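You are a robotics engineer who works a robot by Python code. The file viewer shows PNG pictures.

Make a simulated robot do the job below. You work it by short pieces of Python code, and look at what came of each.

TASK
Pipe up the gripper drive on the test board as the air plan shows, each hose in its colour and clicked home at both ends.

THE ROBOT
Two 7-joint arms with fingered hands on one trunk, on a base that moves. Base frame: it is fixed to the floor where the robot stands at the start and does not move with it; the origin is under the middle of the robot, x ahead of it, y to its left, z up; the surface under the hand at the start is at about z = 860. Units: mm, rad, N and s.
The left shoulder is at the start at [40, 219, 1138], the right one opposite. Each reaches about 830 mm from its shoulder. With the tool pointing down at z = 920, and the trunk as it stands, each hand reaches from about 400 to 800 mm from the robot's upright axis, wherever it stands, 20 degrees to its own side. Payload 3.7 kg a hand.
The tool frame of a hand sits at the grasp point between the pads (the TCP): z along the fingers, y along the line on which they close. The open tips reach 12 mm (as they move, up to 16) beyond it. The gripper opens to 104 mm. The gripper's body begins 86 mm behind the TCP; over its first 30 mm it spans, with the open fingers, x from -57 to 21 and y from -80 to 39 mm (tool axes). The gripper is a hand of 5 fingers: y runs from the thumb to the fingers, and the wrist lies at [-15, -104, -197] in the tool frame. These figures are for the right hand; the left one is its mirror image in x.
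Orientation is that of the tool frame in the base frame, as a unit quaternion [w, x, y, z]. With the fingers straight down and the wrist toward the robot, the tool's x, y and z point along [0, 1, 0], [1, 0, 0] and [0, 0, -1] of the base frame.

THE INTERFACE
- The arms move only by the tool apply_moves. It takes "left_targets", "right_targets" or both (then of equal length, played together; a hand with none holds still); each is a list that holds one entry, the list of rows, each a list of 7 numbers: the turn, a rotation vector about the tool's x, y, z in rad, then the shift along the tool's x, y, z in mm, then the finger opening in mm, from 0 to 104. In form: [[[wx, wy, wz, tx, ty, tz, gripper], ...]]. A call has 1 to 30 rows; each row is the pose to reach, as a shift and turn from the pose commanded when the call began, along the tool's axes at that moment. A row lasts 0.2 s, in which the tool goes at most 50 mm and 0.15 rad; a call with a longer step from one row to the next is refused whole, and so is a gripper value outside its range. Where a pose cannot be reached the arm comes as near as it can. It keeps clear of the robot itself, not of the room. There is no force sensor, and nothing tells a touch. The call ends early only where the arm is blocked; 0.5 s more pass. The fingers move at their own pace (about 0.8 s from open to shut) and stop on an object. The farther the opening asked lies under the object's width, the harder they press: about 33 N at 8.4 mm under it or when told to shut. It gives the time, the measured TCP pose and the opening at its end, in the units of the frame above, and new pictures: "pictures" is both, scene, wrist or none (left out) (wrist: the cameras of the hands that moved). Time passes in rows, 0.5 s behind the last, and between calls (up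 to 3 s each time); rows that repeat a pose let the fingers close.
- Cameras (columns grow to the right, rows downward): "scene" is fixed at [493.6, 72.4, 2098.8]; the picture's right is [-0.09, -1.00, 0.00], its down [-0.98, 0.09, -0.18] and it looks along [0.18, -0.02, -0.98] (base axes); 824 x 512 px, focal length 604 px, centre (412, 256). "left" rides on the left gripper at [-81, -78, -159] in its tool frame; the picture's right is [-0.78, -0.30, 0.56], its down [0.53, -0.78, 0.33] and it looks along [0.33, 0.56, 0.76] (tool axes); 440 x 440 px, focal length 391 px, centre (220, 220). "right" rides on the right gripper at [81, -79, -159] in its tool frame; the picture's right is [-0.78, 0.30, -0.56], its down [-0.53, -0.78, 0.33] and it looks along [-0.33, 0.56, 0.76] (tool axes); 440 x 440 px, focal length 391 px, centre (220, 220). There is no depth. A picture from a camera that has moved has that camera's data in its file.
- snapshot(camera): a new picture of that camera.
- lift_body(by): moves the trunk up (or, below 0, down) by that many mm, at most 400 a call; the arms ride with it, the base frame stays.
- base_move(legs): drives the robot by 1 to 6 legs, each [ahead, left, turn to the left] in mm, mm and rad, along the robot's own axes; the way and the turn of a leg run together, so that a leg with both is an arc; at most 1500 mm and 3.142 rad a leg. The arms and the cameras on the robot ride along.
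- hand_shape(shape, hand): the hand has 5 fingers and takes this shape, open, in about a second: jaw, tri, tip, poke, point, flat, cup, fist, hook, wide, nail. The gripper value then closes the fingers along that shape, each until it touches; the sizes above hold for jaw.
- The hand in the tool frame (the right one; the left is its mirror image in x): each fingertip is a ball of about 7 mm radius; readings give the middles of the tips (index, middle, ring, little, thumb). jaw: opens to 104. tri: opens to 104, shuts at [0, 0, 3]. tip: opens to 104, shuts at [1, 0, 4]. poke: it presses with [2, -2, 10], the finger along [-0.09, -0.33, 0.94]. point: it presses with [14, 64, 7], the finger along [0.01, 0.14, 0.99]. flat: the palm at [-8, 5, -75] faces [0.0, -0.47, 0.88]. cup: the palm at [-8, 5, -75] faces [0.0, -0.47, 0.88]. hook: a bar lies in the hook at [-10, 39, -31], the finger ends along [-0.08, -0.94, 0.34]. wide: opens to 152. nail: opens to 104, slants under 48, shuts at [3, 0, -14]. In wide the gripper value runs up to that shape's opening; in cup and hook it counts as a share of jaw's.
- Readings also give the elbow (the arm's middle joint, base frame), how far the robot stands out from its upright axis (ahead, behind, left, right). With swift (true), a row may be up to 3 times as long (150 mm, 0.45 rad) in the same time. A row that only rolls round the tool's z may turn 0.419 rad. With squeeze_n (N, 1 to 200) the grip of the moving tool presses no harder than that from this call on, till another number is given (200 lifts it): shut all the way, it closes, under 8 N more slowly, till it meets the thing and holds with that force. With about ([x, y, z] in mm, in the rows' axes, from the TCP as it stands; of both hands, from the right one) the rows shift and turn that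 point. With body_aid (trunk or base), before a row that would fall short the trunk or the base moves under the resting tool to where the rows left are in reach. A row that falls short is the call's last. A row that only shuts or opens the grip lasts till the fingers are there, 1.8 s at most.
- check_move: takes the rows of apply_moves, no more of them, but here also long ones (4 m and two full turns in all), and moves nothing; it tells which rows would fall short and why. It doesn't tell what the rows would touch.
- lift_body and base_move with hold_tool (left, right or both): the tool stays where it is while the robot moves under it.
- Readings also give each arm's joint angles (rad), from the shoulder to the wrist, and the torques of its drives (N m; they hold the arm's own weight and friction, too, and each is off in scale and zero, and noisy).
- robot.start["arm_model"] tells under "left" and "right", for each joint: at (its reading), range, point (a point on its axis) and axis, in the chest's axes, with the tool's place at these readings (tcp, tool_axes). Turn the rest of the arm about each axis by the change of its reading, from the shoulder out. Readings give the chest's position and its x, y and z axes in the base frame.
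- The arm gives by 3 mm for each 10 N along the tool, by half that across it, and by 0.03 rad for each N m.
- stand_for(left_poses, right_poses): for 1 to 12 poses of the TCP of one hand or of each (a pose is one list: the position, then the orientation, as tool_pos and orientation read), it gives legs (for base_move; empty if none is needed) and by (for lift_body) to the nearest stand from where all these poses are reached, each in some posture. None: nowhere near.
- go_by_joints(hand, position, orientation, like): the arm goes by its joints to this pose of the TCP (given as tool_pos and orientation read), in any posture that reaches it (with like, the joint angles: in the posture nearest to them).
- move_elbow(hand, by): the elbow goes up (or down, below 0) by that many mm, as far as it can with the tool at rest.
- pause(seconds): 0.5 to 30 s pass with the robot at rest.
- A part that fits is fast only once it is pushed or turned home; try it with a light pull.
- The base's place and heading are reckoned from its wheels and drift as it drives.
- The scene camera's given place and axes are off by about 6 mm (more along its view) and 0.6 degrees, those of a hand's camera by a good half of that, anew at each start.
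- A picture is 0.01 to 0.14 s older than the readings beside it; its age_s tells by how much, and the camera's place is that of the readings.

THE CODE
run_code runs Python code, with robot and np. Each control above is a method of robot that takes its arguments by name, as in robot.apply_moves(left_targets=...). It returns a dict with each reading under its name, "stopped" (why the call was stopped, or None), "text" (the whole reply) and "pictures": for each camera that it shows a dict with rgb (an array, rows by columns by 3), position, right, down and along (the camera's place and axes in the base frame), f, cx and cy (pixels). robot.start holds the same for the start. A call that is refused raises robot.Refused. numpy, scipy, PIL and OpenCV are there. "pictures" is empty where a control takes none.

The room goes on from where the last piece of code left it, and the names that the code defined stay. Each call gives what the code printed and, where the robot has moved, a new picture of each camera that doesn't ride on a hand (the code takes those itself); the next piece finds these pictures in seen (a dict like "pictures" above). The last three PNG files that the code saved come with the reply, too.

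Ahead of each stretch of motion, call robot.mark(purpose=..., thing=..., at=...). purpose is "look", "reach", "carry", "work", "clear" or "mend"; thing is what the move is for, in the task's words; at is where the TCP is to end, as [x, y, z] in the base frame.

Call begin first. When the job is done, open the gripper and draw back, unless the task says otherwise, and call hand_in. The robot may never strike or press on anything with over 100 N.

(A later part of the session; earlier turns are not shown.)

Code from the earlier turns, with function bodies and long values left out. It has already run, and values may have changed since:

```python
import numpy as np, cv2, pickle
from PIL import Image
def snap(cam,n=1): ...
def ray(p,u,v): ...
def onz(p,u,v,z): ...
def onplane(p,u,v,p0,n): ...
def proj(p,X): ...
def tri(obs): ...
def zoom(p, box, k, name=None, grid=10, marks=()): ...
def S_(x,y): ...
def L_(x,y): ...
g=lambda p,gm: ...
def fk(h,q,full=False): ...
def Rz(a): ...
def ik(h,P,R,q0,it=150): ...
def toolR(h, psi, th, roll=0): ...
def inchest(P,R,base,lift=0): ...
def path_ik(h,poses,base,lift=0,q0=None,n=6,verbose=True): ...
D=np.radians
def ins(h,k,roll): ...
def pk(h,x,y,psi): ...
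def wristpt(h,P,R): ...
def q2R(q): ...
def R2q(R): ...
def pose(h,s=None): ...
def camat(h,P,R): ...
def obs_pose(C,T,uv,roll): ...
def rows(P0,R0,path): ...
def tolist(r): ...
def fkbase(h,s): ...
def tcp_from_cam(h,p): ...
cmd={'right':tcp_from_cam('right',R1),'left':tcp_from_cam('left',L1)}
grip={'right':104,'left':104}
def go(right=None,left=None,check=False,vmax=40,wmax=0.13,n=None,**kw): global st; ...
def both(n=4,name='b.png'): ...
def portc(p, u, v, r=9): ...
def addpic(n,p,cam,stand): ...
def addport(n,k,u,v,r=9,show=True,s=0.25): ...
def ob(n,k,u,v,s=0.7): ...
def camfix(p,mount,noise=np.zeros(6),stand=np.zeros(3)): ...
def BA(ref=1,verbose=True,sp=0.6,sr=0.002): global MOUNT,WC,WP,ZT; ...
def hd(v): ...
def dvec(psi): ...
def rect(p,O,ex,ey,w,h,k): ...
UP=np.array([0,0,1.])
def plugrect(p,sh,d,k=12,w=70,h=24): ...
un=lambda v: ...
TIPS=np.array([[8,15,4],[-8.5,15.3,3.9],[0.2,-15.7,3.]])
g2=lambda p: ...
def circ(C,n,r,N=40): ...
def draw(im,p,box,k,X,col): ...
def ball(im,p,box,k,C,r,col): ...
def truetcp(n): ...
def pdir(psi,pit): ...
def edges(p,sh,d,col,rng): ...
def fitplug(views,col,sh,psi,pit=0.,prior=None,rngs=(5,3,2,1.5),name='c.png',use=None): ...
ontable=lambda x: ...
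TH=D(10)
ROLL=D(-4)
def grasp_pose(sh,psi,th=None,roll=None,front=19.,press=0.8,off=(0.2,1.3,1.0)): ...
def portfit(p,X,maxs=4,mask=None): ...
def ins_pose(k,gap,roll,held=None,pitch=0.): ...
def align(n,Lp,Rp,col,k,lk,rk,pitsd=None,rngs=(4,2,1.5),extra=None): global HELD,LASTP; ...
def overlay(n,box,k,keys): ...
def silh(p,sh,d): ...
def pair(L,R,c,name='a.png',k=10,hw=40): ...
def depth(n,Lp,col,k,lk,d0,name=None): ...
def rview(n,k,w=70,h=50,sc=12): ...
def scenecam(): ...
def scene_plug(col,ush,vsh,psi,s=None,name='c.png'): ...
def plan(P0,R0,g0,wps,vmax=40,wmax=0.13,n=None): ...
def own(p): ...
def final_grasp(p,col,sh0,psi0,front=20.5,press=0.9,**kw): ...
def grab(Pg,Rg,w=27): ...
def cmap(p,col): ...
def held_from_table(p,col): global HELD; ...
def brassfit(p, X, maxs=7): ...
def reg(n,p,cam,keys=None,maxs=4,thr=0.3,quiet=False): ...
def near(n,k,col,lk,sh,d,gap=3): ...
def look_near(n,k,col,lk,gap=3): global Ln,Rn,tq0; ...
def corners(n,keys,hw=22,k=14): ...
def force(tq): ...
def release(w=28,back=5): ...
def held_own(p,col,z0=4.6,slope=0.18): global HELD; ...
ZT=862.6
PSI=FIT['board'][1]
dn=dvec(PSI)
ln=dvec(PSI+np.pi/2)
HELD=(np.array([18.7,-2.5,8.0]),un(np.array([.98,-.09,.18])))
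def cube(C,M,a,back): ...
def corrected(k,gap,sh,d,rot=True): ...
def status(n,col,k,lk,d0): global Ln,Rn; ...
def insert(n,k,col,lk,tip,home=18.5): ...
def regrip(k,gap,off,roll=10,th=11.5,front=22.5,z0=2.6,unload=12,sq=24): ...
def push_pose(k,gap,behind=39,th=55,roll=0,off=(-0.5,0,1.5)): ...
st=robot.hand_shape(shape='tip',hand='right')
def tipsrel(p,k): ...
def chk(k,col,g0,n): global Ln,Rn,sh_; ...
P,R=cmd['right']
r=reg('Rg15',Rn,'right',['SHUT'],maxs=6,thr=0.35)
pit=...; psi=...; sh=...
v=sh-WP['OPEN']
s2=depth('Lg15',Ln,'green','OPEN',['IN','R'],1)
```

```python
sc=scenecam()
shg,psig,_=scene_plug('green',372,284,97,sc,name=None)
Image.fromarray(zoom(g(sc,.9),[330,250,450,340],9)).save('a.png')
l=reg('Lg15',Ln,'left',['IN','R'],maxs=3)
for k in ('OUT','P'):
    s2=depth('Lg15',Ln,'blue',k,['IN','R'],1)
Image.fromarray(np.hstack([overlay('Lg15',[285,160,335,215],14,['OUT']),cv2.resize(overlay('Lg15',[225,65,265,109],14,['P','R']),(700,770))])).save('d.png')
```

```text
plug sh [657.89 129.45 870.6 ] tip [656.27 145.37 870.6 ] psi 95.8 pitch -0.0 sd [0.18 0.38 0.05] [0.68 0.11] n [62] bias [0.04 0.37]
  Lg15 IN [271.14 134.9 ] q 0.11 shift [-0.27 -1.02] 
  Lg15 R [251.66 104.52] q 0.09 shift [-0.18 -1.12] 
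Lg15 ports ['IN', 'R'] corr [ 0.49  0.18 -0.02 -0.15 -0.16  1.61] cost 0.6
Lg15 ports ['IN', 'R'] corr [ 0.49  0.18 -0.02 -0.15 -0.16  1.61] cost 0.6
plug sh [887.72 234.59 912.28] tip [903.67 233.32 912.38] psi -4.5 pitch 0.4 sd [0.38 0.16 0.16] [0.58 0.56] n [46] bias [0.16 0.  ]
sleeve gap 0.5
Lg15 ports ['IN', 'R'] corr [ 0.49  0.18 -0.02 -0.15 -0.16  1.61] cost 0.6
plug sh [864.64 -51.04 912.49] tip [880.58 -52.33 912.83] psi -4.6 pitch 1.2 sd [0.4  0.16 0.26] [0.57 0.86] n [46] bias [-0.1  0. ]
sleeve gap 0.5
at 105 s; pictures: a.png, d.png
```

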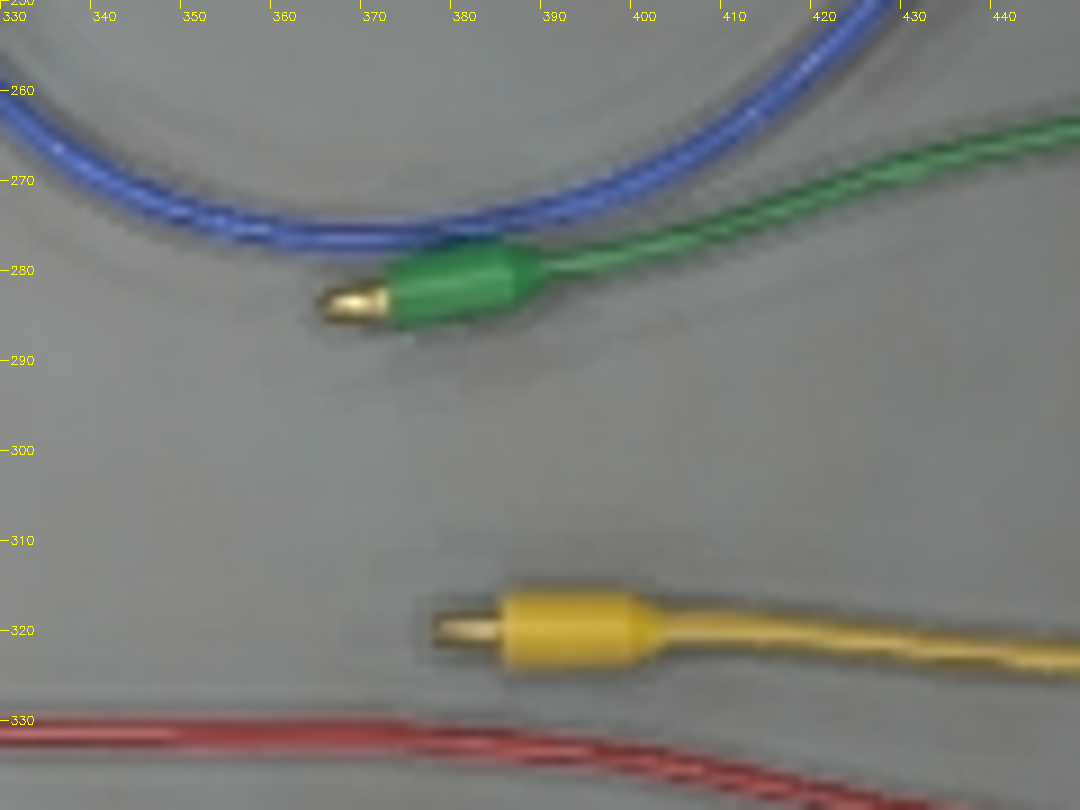

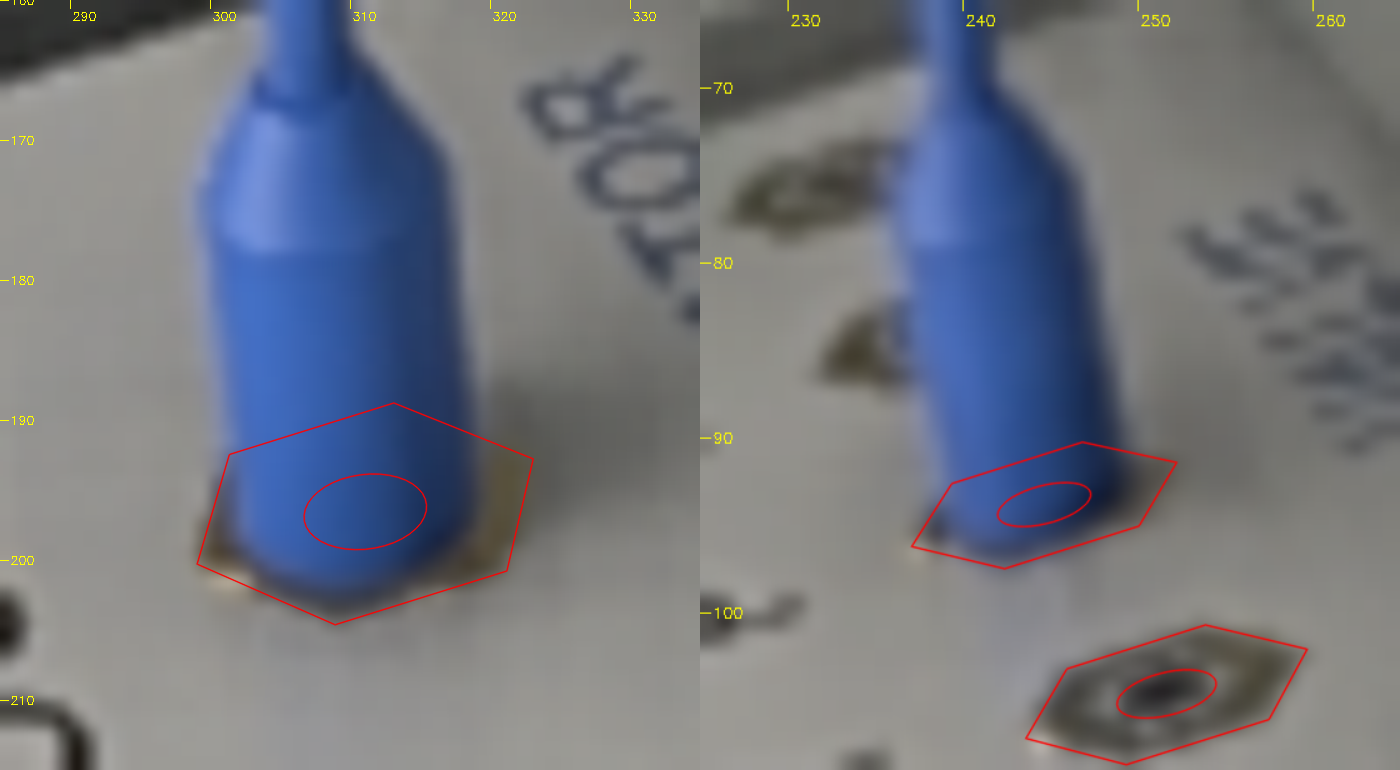

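```python
def trace(sc,col,pts,z=3):
    return np.array([onz(sc,u,v,ZT+z) for u,v in pts])
G=trace(sc,'green',[(390,279.7),(400,278),(410,275.3),(420,272),(430,268.8),(440,266.3),(450,264.3)])
Bl=trace(sc,'blue',[(360,276.3),(370,276.5),(380,275.5),(390,273.2),(400,269.6),(410,264),(420,256.7),(427,250)])
d=dvec(psig);l_=dvec(psig+np.pi/2)
print('green',np.c_[(G-shg)@d,(G-shg)@l_].round(1).tolist());print('blue',np.c_[(Bl-shg)@d,(Bl-shg)@l_].round(1).tolist())
Pg,Rg=grasp_pose(shg,psig,front=20.5)
Rl=toolR('right',psig+D(8),TH,ROLL)
Pl=Pg-85*d-11*l_
print(Pg,Pl)
base=st['robot x, y, heading']
path_ik('right',[(Pl+[0,0,60],Rl),(Pl,Rl),(Pg,Rg),(Pg+[0,0,60],Rg),ins_pose('B',40,10)],base,0,st['right_joint angles'])
go(right=[(Pl+[0,0,60],Rl,30),(Pl,Rl,30),(Pg,Rg,30)],check=True)
```

```text
green [[-34.0, -0.5], [-54.8, 0.0], [-76.1, -1.5], [-97.7, -4.2], [-119.2, -6.7], [-140.6, -7.8], [-161.7, -7.8]]
blue [[25.3, -19.5], [5.2, -15.1], [-15.4, -13.1], [-36.5, -13.8], [-58.2, -17.1], [-80.7, -24.6], [-104.0, -35.6], [-121.1, -46.6]]
[659.54 107.73 872.74] [679.12  24.29 872.74]
right [679.  24. 933.] err 0 0.00 q [ 1.1   1.56 -1.19  2.44 -2.25  1.07 -1.86] elb [ 477. -327. 1133.] wr [ 577.  -51. 1117.]
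right [679.  24. 873.] err 0 0.00 q [ 0.79  1.51 -1.12  2.4  -2.51  0.96 -1.75] elb [ 483. -323. 1118.] wr [ 577.  -51. 1057.]
right [660. 108. 873.] err 0 0.00 q [ 1.12  1.13 -1.43  2.43 -2.63  1.43 -1.42] elb [ 568. -245. 1072.] wr [ 548.   47. 1057.]
right [660. 108. 933.] err 0 0.00 q [ 1.46  1.15 -1.55  2.48 -2.39  1.47 -1.41] elb [ 576. -245. 1122.] wr [ 548.   47. 1117.]
right [ 782. -137.  916.] err 0 0.00 q [ 1.73  1.27 -1.81  1.75 -1.89  1.83 -0.48] elb [ 550. -274. 1150.] wr [ 751.  -61. 1124.]
21 right hand would fall short: row 1, 4, 5, 6, 7, 8, 9, 10, 11, 12, 13, 14, 15, 16, 17, 18, 19, 20, 21 (row 1: joint 5 at its end (1 is at the shoulder); short by 9.0 mm and 0.07 rad; another posture of the arm reaches the last pose; with body_aid the robot looks for a place from which the rows are in reach)
right fingertips at the last pose, as now bent (base frame): [[665.0, 111.0, 870.0], [652.0, 90.0, 922.0], [651.0, 72.0, 927.0], [652.0, 60.0, 931.0], [652.0, 107.0, 871.0]]
at 105 s; pictures: scene
```

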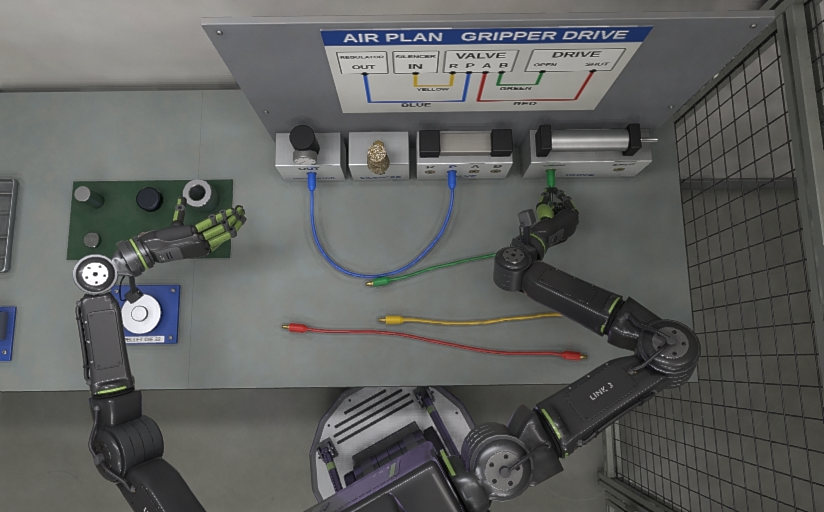

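```python
P,R=cmd['right']
Pl=Pg-100*d-7*l_;Rl=toolR('right',psig+D(5),TH,ROLL)
W1=(P+5*dn,R,0,6);W2=(P+5*dn,R,26,None,1.2)
W3=(P-8*dn+25*UP,toolR('right',PSI,D(47),D(2)),40);W4=(np.array([755,-190,985.]),toolR('right',D(20),D(22),D(5)),60)
go(right=[W1,W2,W3,W4],check=True)
go(right=[W3,W4,(Pl+[0,0,45],Rl,20),(Pl,Rl,20),(Pg,Rg,27)],check=True)
```

```text
10 every row is in reach
right fingertips at the last pose, as now bent (base frame): [[760.0, -195.0, 983.0], [729.0, -199.0, 1032.0], [711.0, -202.0, 1033.0], [699.0, -207.0, 1034.0], [753.0, -184.0, 985.0]]
23 every row is in reach
right fingertips at the last pose, as now bent (base frame): [[665.0, 111.0, 870.0], [652.0, 90.0, 922.0], [651.0, 72.0, 927.0], [652.0, 60.0, 931.0], [652.0, 107.0, 871.0]]
at 105 s; pictures: scene
```

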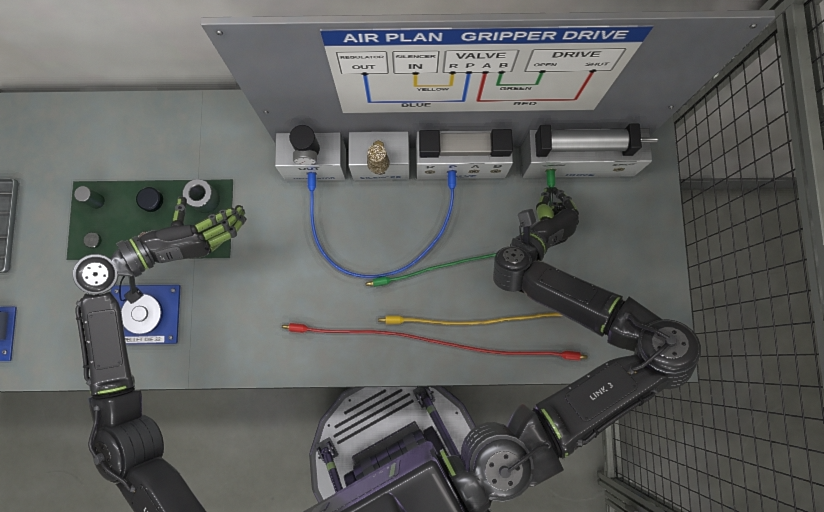

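```python
robot.mark(purpose="clear",thing="green hose plug in OPEN",at=[755.,-190.,985.])
go(right=[W1,W2,W3,(W4[0],W4[1],80)])
st=robot.hand_shape(shape='tri',hand='right');grip['right']=104.
THING="green hose, free plug"
robot.mark(purpose="reach",thing=THING,at=[float(v) for v in Pl+[0,0,24]])
go(right=[(Pl+[0,0,50],Rl,34),(Pl+[0,0,24],Rl,21,10)],squeeze_n=10)
L,R=both();print(st['right_fingertips'])
```

```text
right N 10 at [ 753.8 -190.4  986.9] off [-1.2 -0.4  1.9] rot [-5. -1.  5.] w 83.1 q [1.484, 1.696, -1.381, 2.159, -2.173, 1.639, -0.962] elb [434.7, -345.2, 1148.8]
stopped: None t 108.0 chest [206.9, 138.7, 1142.7]
right N 16 at [674.2   8.9 898.1] off [-2.47 -0.06  1.36] rot [-6. -3.  1.] w 21.7 q [1.211, 1.576, -1.485, 2.447, -2.459, 1.002, -1.728] elb [469.3, -332.6, 1140.0]
stopped: None t 112.6 chest [206.9, 139.1, 1142.7]
left camTCP [ 802.91  411.12 1010.48] -cmd [1.36 1.58 0.06] [ 1.7 -3.6 -0. ]
right camTCP [675.13   9.58 897.3 ] -cmd [-1.54  0.62  0.57] [-2.9 -3.3  2.4]
[[7.2, 15.9, 4.3], [-9.4, 16.2, 3.1], [-25.4, -7.2, -56.2], [-36.2, -8.4, -63.3], [-0.9, -15.8, 1.9]]
at 113 s; pictures: scene, b.png
```

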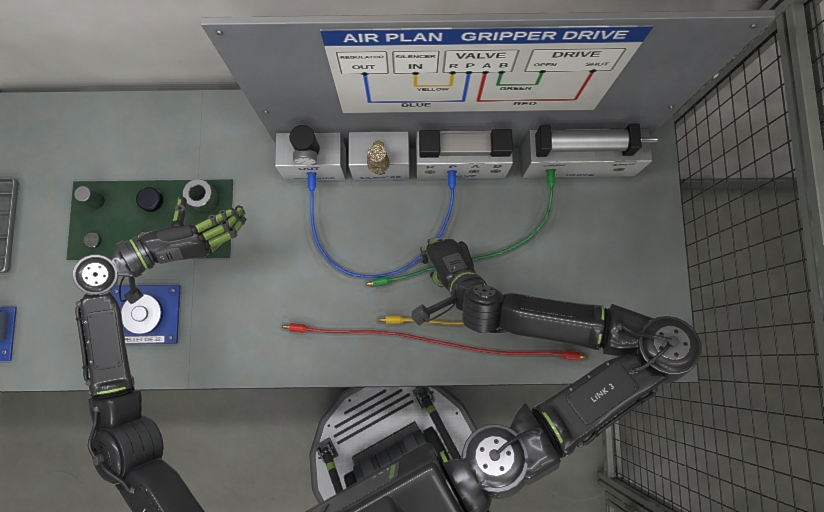

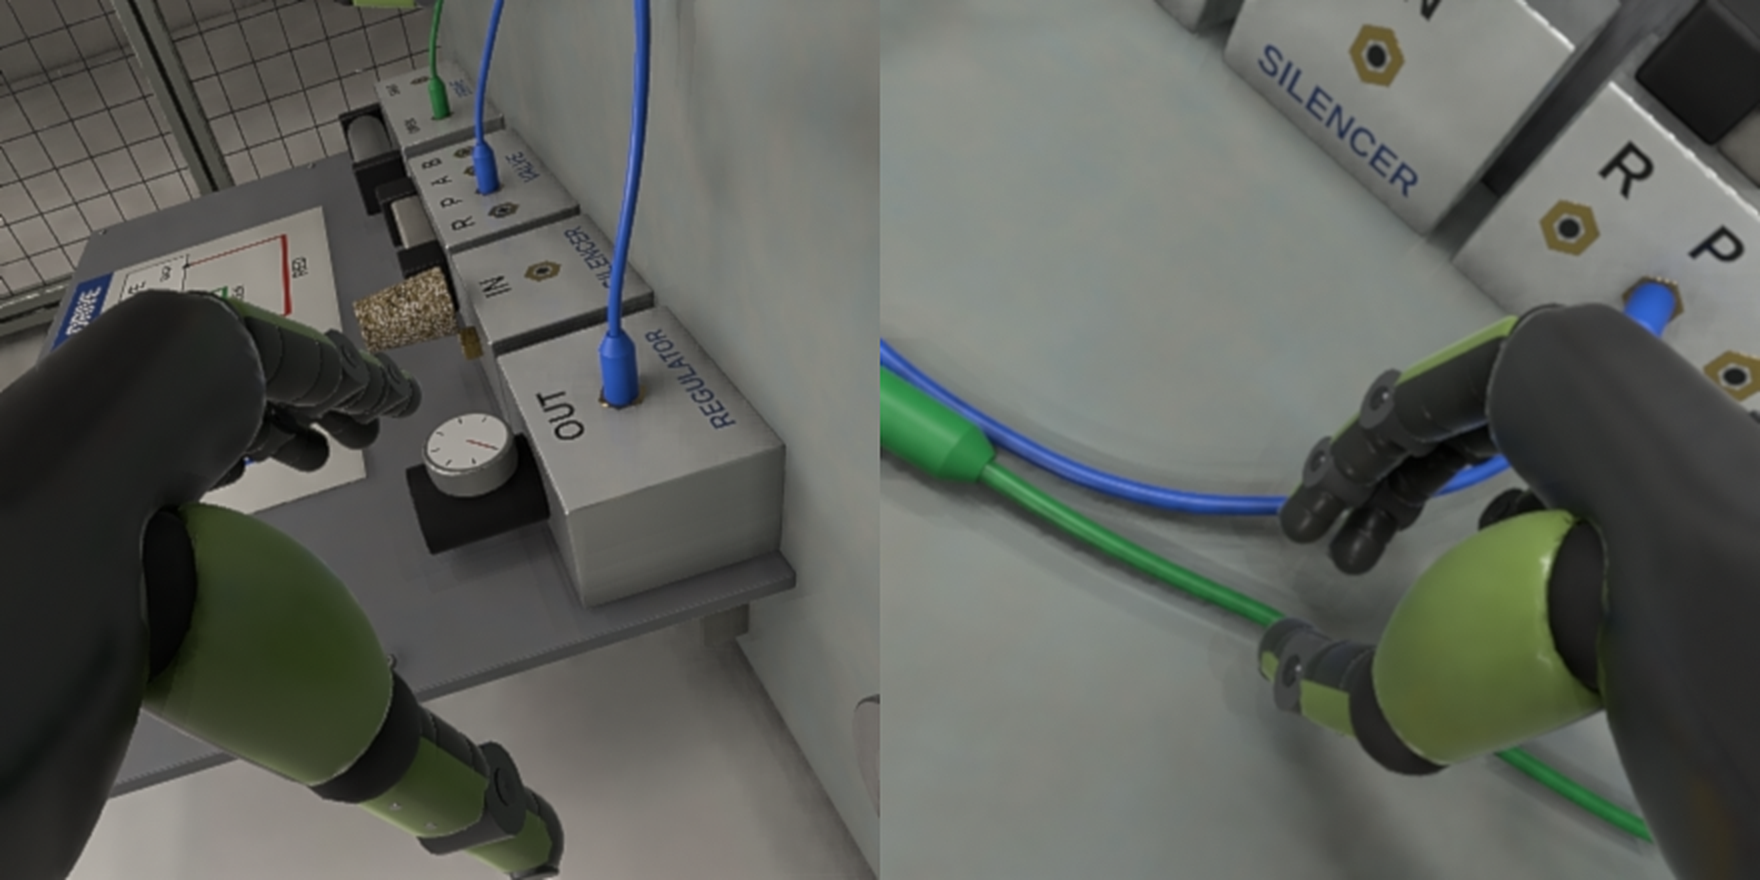

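```python
r=reg('Rg16',R,'right',['IN','R','A'],maxs=6,thr=0.35)
Pt,Rt=truetcp('Rg16');print('true tcp',Pt,Pt-cmd['right'][0])
Gp=np.array([onz(r,u,v,ZT+3) for u,v in [(75,246),(100,261),(150,287),(190,305),(320,381),(370,410)]])
Bp=np.array([onz(r,u,v,ZT+z) for u,v,z in [(20,194,3),(60,221,3),(100,238,3),(150,250,3),(195,252,3),(195,252,10),(295,239,15)]])
print('green',np.c_[(Gp-shg)@d,(Gp-shg)@l_].round(1).tolist());print('blue',np.c_[(Bp-shg)@d,(Bp-shg)@l_].round(1).tolist())
T=np.array(st['right_fingertips'])[[0,1,4]]@Rt.T+Pt;print('tips',np.c_[(T-shg)@d,(T-shg)@l_,T[:,2]-ZT].round(1).tolist())
s2,p2,_=fitplug([r],'green',shg,psig,prior=ontable,rngs=(8,4,2,1.5))
```

```text
Rg16 IN [248.2   28.17] q 0.01 shift [-0.41  1.66] 
  Rg16 R [344.54 114.37] q 0.02 shift [-0.46  1.84] 
  Rg16 A [427.23 188.53] q 0.40 shift [-0.84  1.88] 
Rg16 ports ['IN', 'R'] corr [ 0.7   0.36  0.5  -0.22 -1.22  0.77] cost 1.0
true tcp [676.05   9.98 897.93] [-0.62  1.02  1.19]
green [[-47.1, -2.7], [-62.3, -2.7], [-92.8, -4.6], [-117.7, -7.7], [-211.0, -8.8], [-250.2, -9.4]]
blue [[-7.8, -12.2], [-32.7, -10.8], [-55.2, -14.5], [-82.3, -24.6], [-106.5, -40.0], [-105.4, -35.4], [-162.6, -84.6]]
tips [[-111.4, -21.2, 33.5], [-127.9, -23.1, 31.9], [-122.7, 9.6, 32.1]]
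plug sh [657.8  129.64 870.6 ] tip [656.35 145.58 870.6 ] psi 95.2 pitch 0.0 sd [0.13 0.39 0.05] [0.39 0.11] n [33] bias [0.14 0.  ]
at 113 s; pictures: c.png
```

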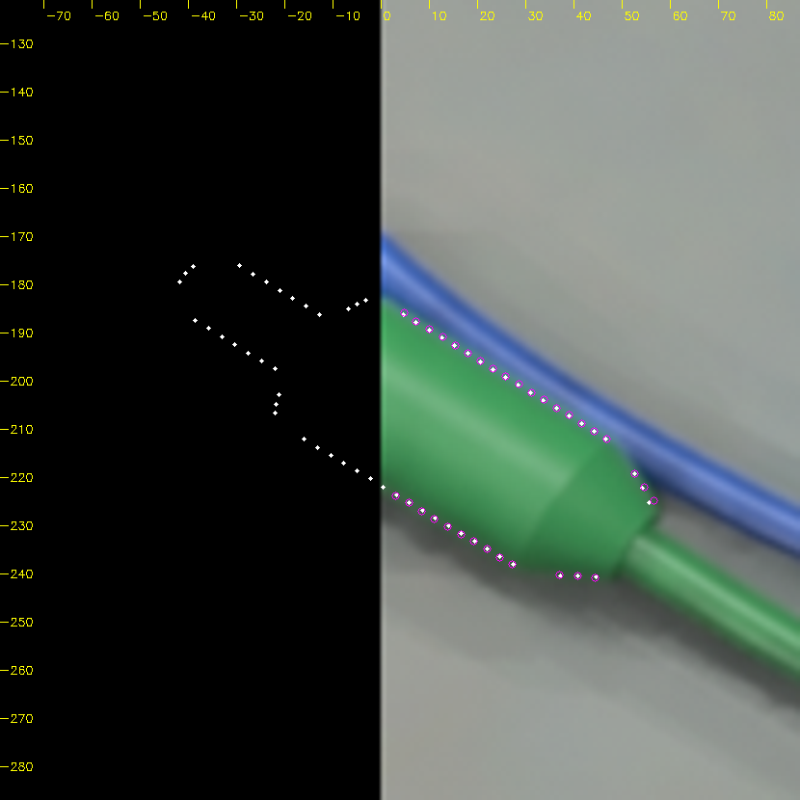

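```python
Pg,Rg=grasp_pose(s2,p2,front=20.5,off=(-0.6,1.0,1.1))
up=np.array([0,0,1.5])
robot.mark(purpose="reach",thing=THING,at=[float(v) for v in Pg])
go(right=[(Pl-1*l_+[0,0,8],Rl,21,14),(Pl+6*d-0.5*l_+up,Rl,21,6),(Pg-55*d-2.5*l_+up,Rg,23,12),(Pg-30*d+up,Rg,28,10),(Pg-2*d+up,Rg,28,8)])
L,R=both();print(st['right_fingertips'])
Pg2,Rg2=final_grasp(R,'green',s2,p2)
```

```text
right N 14 at [658.6 106.5 874.6] off [-1.63  0.28  0.46] rot [ 1. -1.  1.] w 27.2 q [1.274, 1.126, -1.611, 2.438, -2.63, 1.408, -1.342] elb [572.7, -240.6, 1093.4]
stopped: None t 116.6 chest [206.5, 138.5, 1140.5]
left camTCP [ 802.8   411.32 1010.65] -cmd [1.25 1.77 0.22] [ 1.6 -3.9 -0.1]
right camTCP [659.86 106.4  875.97] -cmd [-0.37  0.18  1.83] [-0.6  0.4  0.9]
[[9.1, 21.3, 4.3], [-9.3, 21.0, 4.1], [-24.8, -7.2, -54.6], [-35.8, -8.5, -61.5], [0.3, -22.5, 3.0]]
plug sh [657.15 130.04 870.6 ] tip [655.54 145.96 870.6 ] psi 95.8 pitch -0.0 sd [0.06 0.17 0.05] [0.18 0.12] n [63] bias [ 0.44 -0.19]
off [-1.    0.23  1.17] move [-0.25  3.17 -1.67]
at 117 s; pictures: scene, b.png, c.png
```

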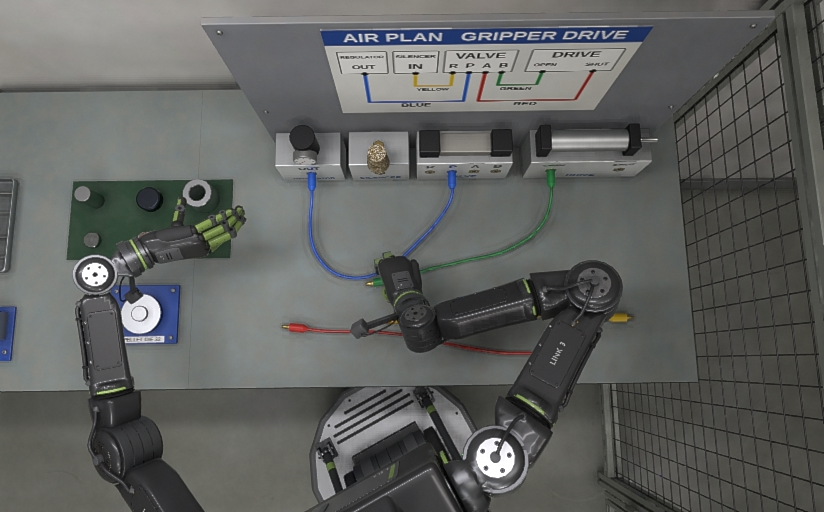

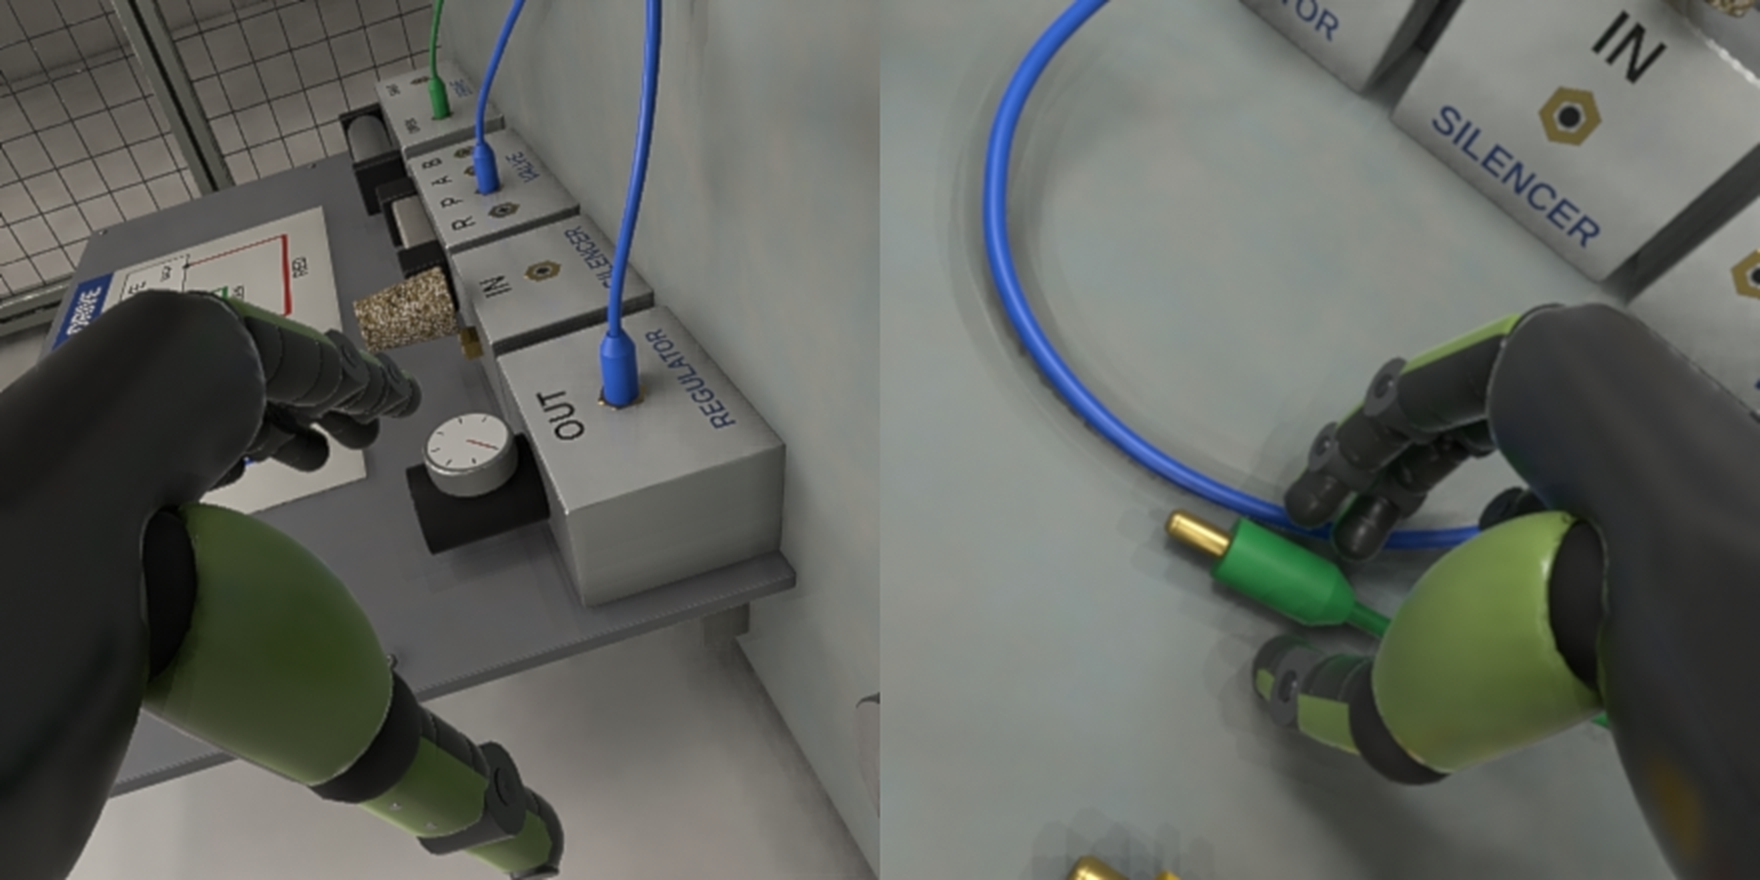

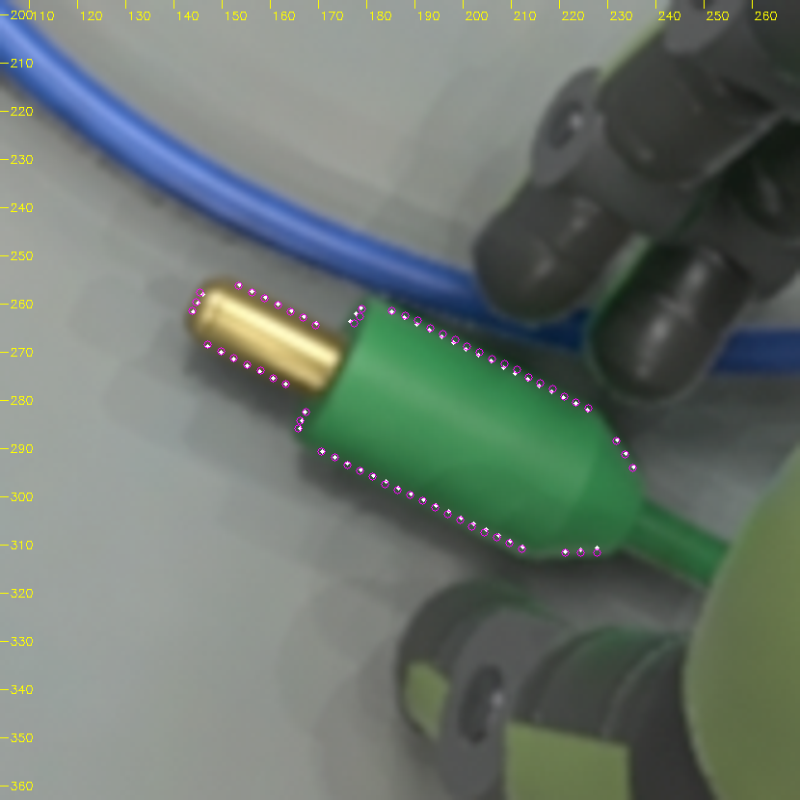

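```python
Image.fromarray(zoom(g(R,.6),[160,210,320,320],10)).save('a.png')
c,P,Rr=own(R);s3=np.array([657.15,130.04,870.6])
Bp=np.array([onz(c,u,v,ZT+3) for u,v in [(120,222),(150,238),(180,252),(200,258),(222,265),(260,270),(290,269)]])
print('blue',np.c_[(Bp-s3)@d,(Bp-s3)@l_].round(1).tolist())
T=np.array(st['right_fingertips'])[[0,1,4]]@Rr.T+P;print('tips',np.c_[(T-s3)@d,(T-s3)@l_,T[:,2]-ZT].round(1).tolist(), proj(c,T))
print(TIPS)
```

```text
blue [[35.2, -16.0], [17.7, -15.5], [0.1, -16.1], [-11.4, -18.4], [-24.7, -20.8], [-47.8, -29.6], [-67.1, -40.5]]
tips [[-14.2, -21.2, 11.5], [-32.3, -20.9, 8.5], [-22.6, 22.6, 8.2]] [[212.38 249.76]
 [238.48 267.15]
 [200.29 333.59]]
[[  8.   15.    4. ]
 [ -8.5  15.3   3.9]
 [  0.2 -15.7   3. ]]
at 117 s; pictures: a.png
```

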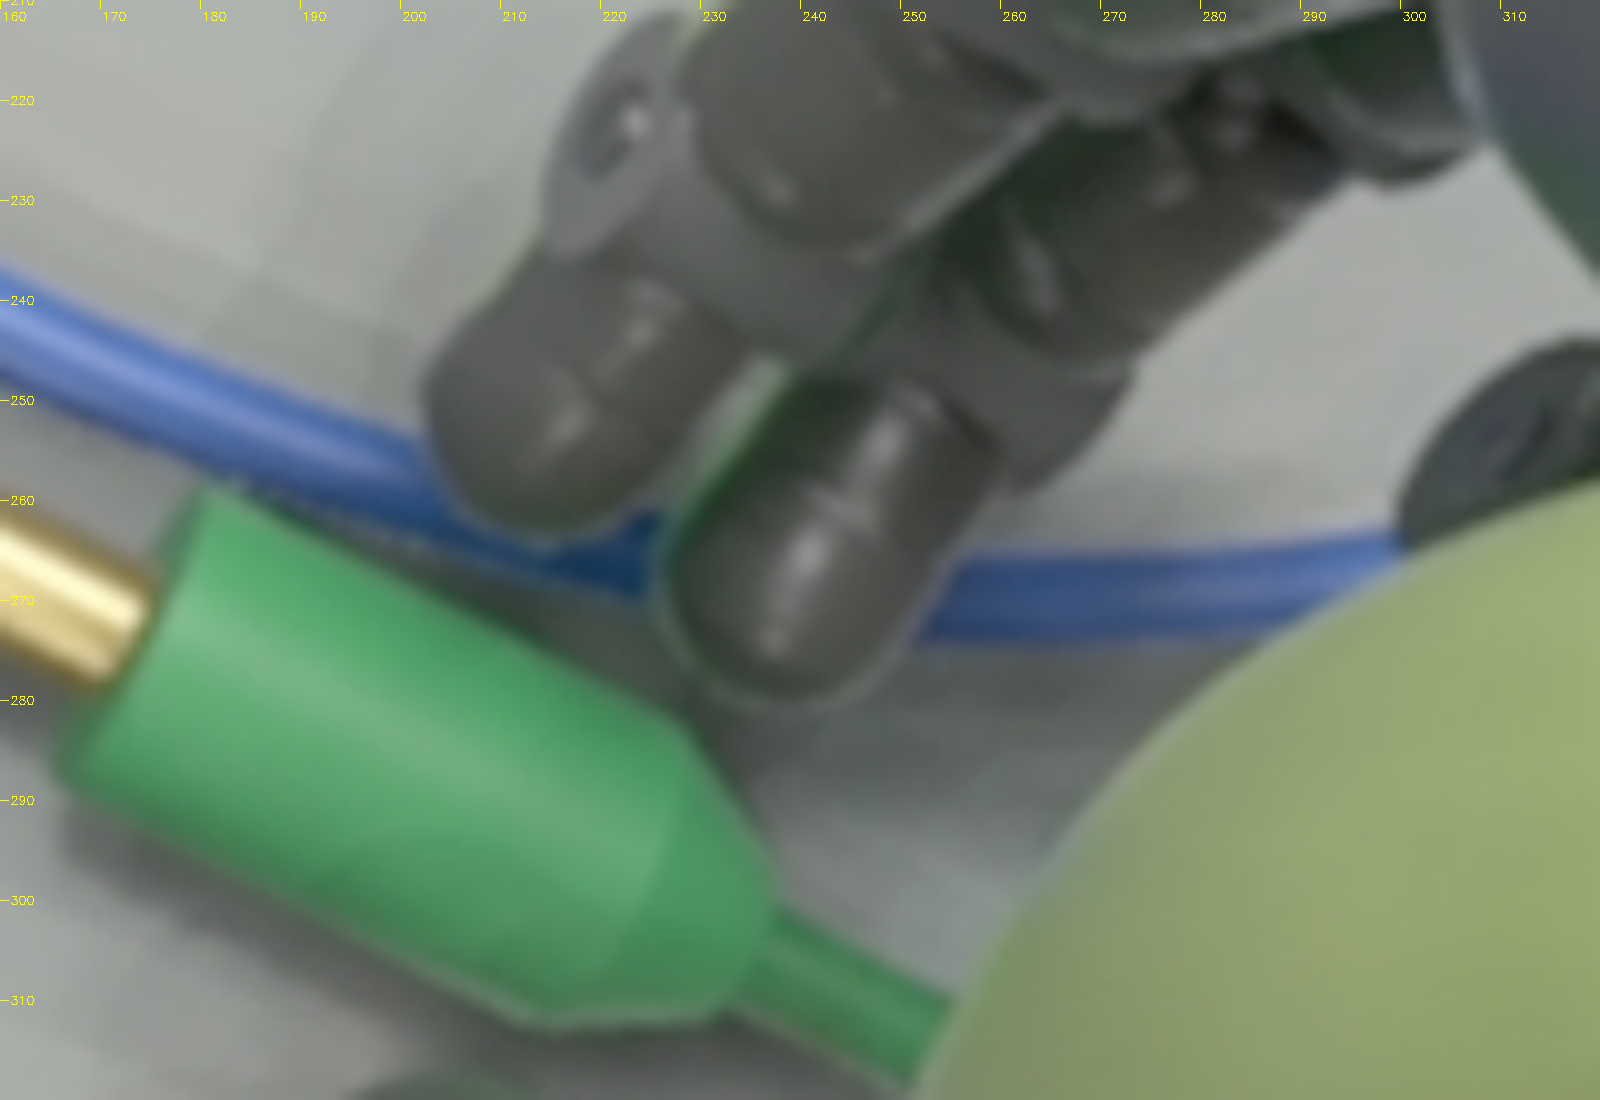

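```python
go(right=[(Pg2+1.5*l_,Rg2,24,2)])
go(right=[(Pg2+1.5*l_,Rg2,0)],n=2,squeeze_n=10);print(st['right_fingertips'])
L,R=both();held_from_table(R,'green')
Image.fromarray(zoom(g(R,.6),[130,210,320,350],8)).save('a.png')
```

```text
right N 4 at [658.4 108.5 873.5] off [-0.09 -0.73  1.04] rot [-2. -4. -2.] w 23.6 q [1.271, 1.117, -1.613, 2.436, -2.642, 1.408, -1.342] elb [574.8, -243.1, 1093.8]
stopped: None t 117.9 chest [206.7, 138.4, 1140.5]
right N 2 at [658.4 108.  873.7] off [-0.09 -1.23  1.24] rot [-0. -6. -2.] w 14.4 q [1.271, 1.121, -1.613, 2.438, -2.642, 1.408, -1.342] elb [572.3, -244.5, 1094.0]
stopped: None t 119.2 chest [206.7, 138.3, 1140.5]
[[9.5, 12.3, 3.5], [-8.8, 14.6, 2.9], [-25.4, -6.5, -60.4], [-35.9, -6.5, -65.6], [-1.2, -10.7, 1.3]]
left camTCP [ 802.99  411.   1010.62] -cmd [1.43 1.46 0.19] [ 1.7 -3.9 -0.2]
right camTCP [659.31 108.26 874.37] -cmd [ 0.82 -0.98  1.9 ] [ 1.5 -6.9  0.8]
plug sh [654.66 126.4  870.6 ] tip [650.43 141.83 870.6 ] psi 105.3 pitch -0.0 sd [0.11 0.23 0.05] [0.46 0.11] n [35] bias [0.4  0.05]
held [17.75 -2.61  6.42] [ 0.97 -0.17  0.16]
at 119 s; pictures: scene, b.png, a.png
```

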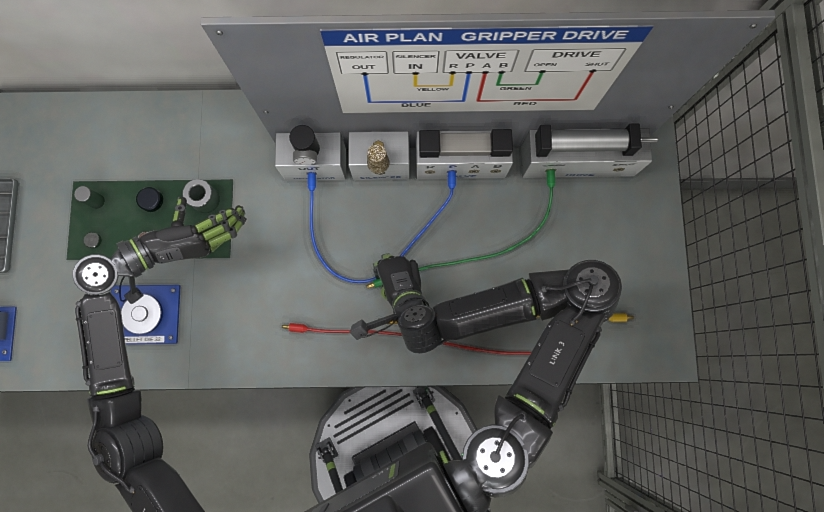

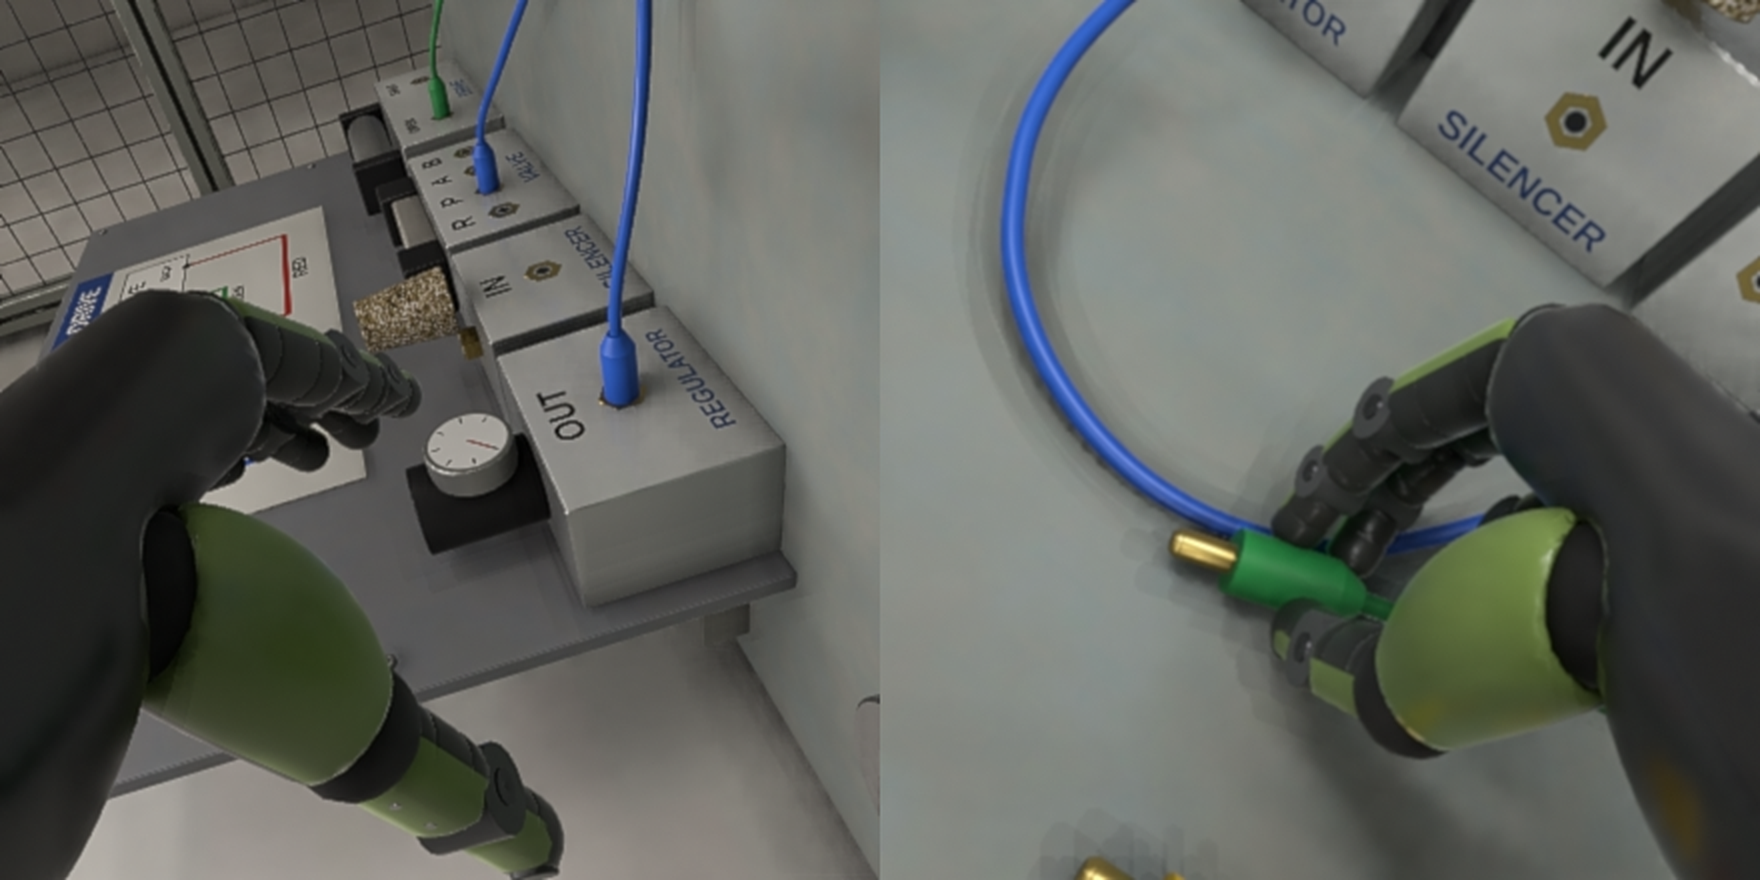

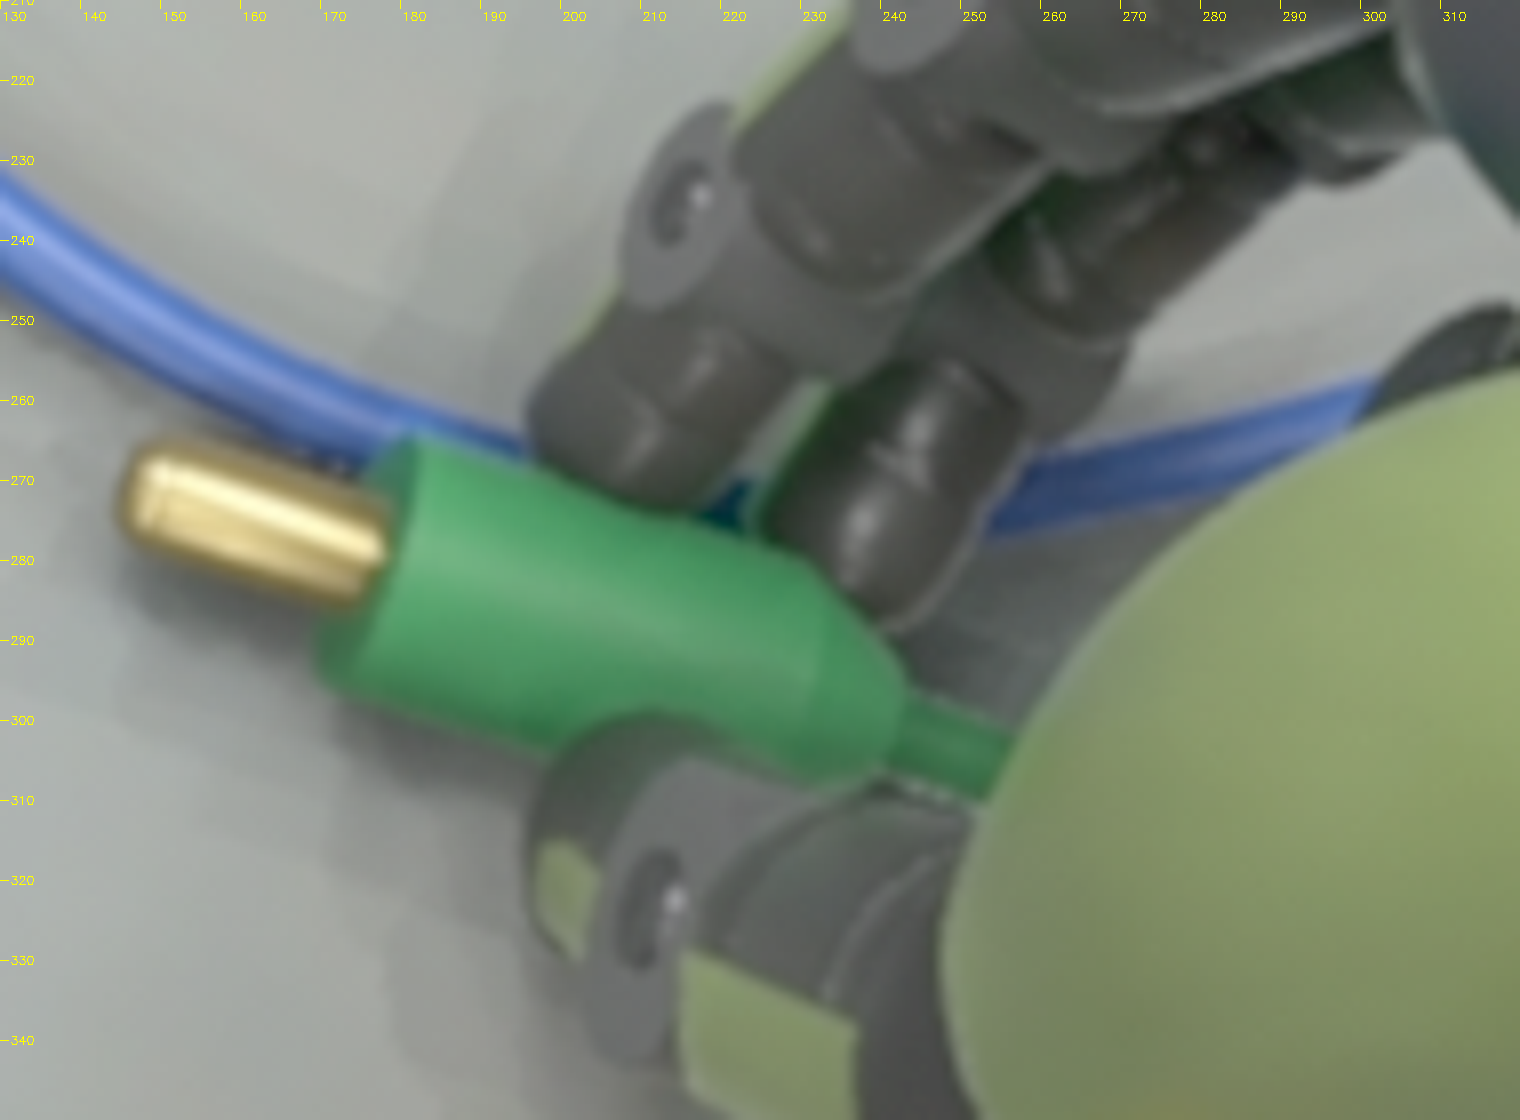

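```python
P,R=cmd['right']
robot.mark(purpose="carry",thing=THING+" to B",at=[float(v) for v in ins_pose('B',40,10)[0]])
go(right=[(P+[0,0,8],R,0,4),(P+[0,-8,26],R,0,9)]);print(st['right_fingertips'])
L,R=both()
c,P,Rr=own(R);d_=Rr@HELD[1]
sh,psi,pit=fitplug([c],'green',P+Rr@HELD[0],np.arctan2(d_[1],d_[0]),np.arcsin(d_[2]),rngs=(6,3,2,1.5));print(Rr.T@(sh-P),Rr.T@pdir(psi,pit))
```

```text
right N 6 at [657.3  99.8 898.9] off [-1.19 -1.43  0.44] rot [ 1. -2.  2.] w 12.9 q [1.323, 1.161, -1.567, 2.478, -2.545, 1.426, -1.382] elb [569.5, -250.3, 1105.1]
stopped: None t 120.7 chest [206.6, 138.4, 1140.5]
[[9.2, 11.3, 4.1], [-7.8, 14.6, 3.1], [-25.1, -4.4, -65.4], [-36.7, -5.6, -69.8], [-0.7, -11.8, 2.1]]
left camTCP [ 802.9   411.22 1010.53] -cmd [1.35 1.67 0.1 ] [ 1.6 -3.8 -0.1]
right camTCP [656.   101.67 899.45] -cmd [-2.49  0.43  0.98] [1.9 1.5 2.2]
plug sh [651.98 117.66 894.98] tip [646.25 132.29 898.04] psi 111.4 pitch 11.0 sd [2.8  0.89 5.21] [1.56 2.99] n [46] bias [ 0.19 -0.16]
[16.36 -3.21  6.95] [ 0.97 -0.25 -0.04]
at 121 s; pictures: scene, b.png, c.png
```

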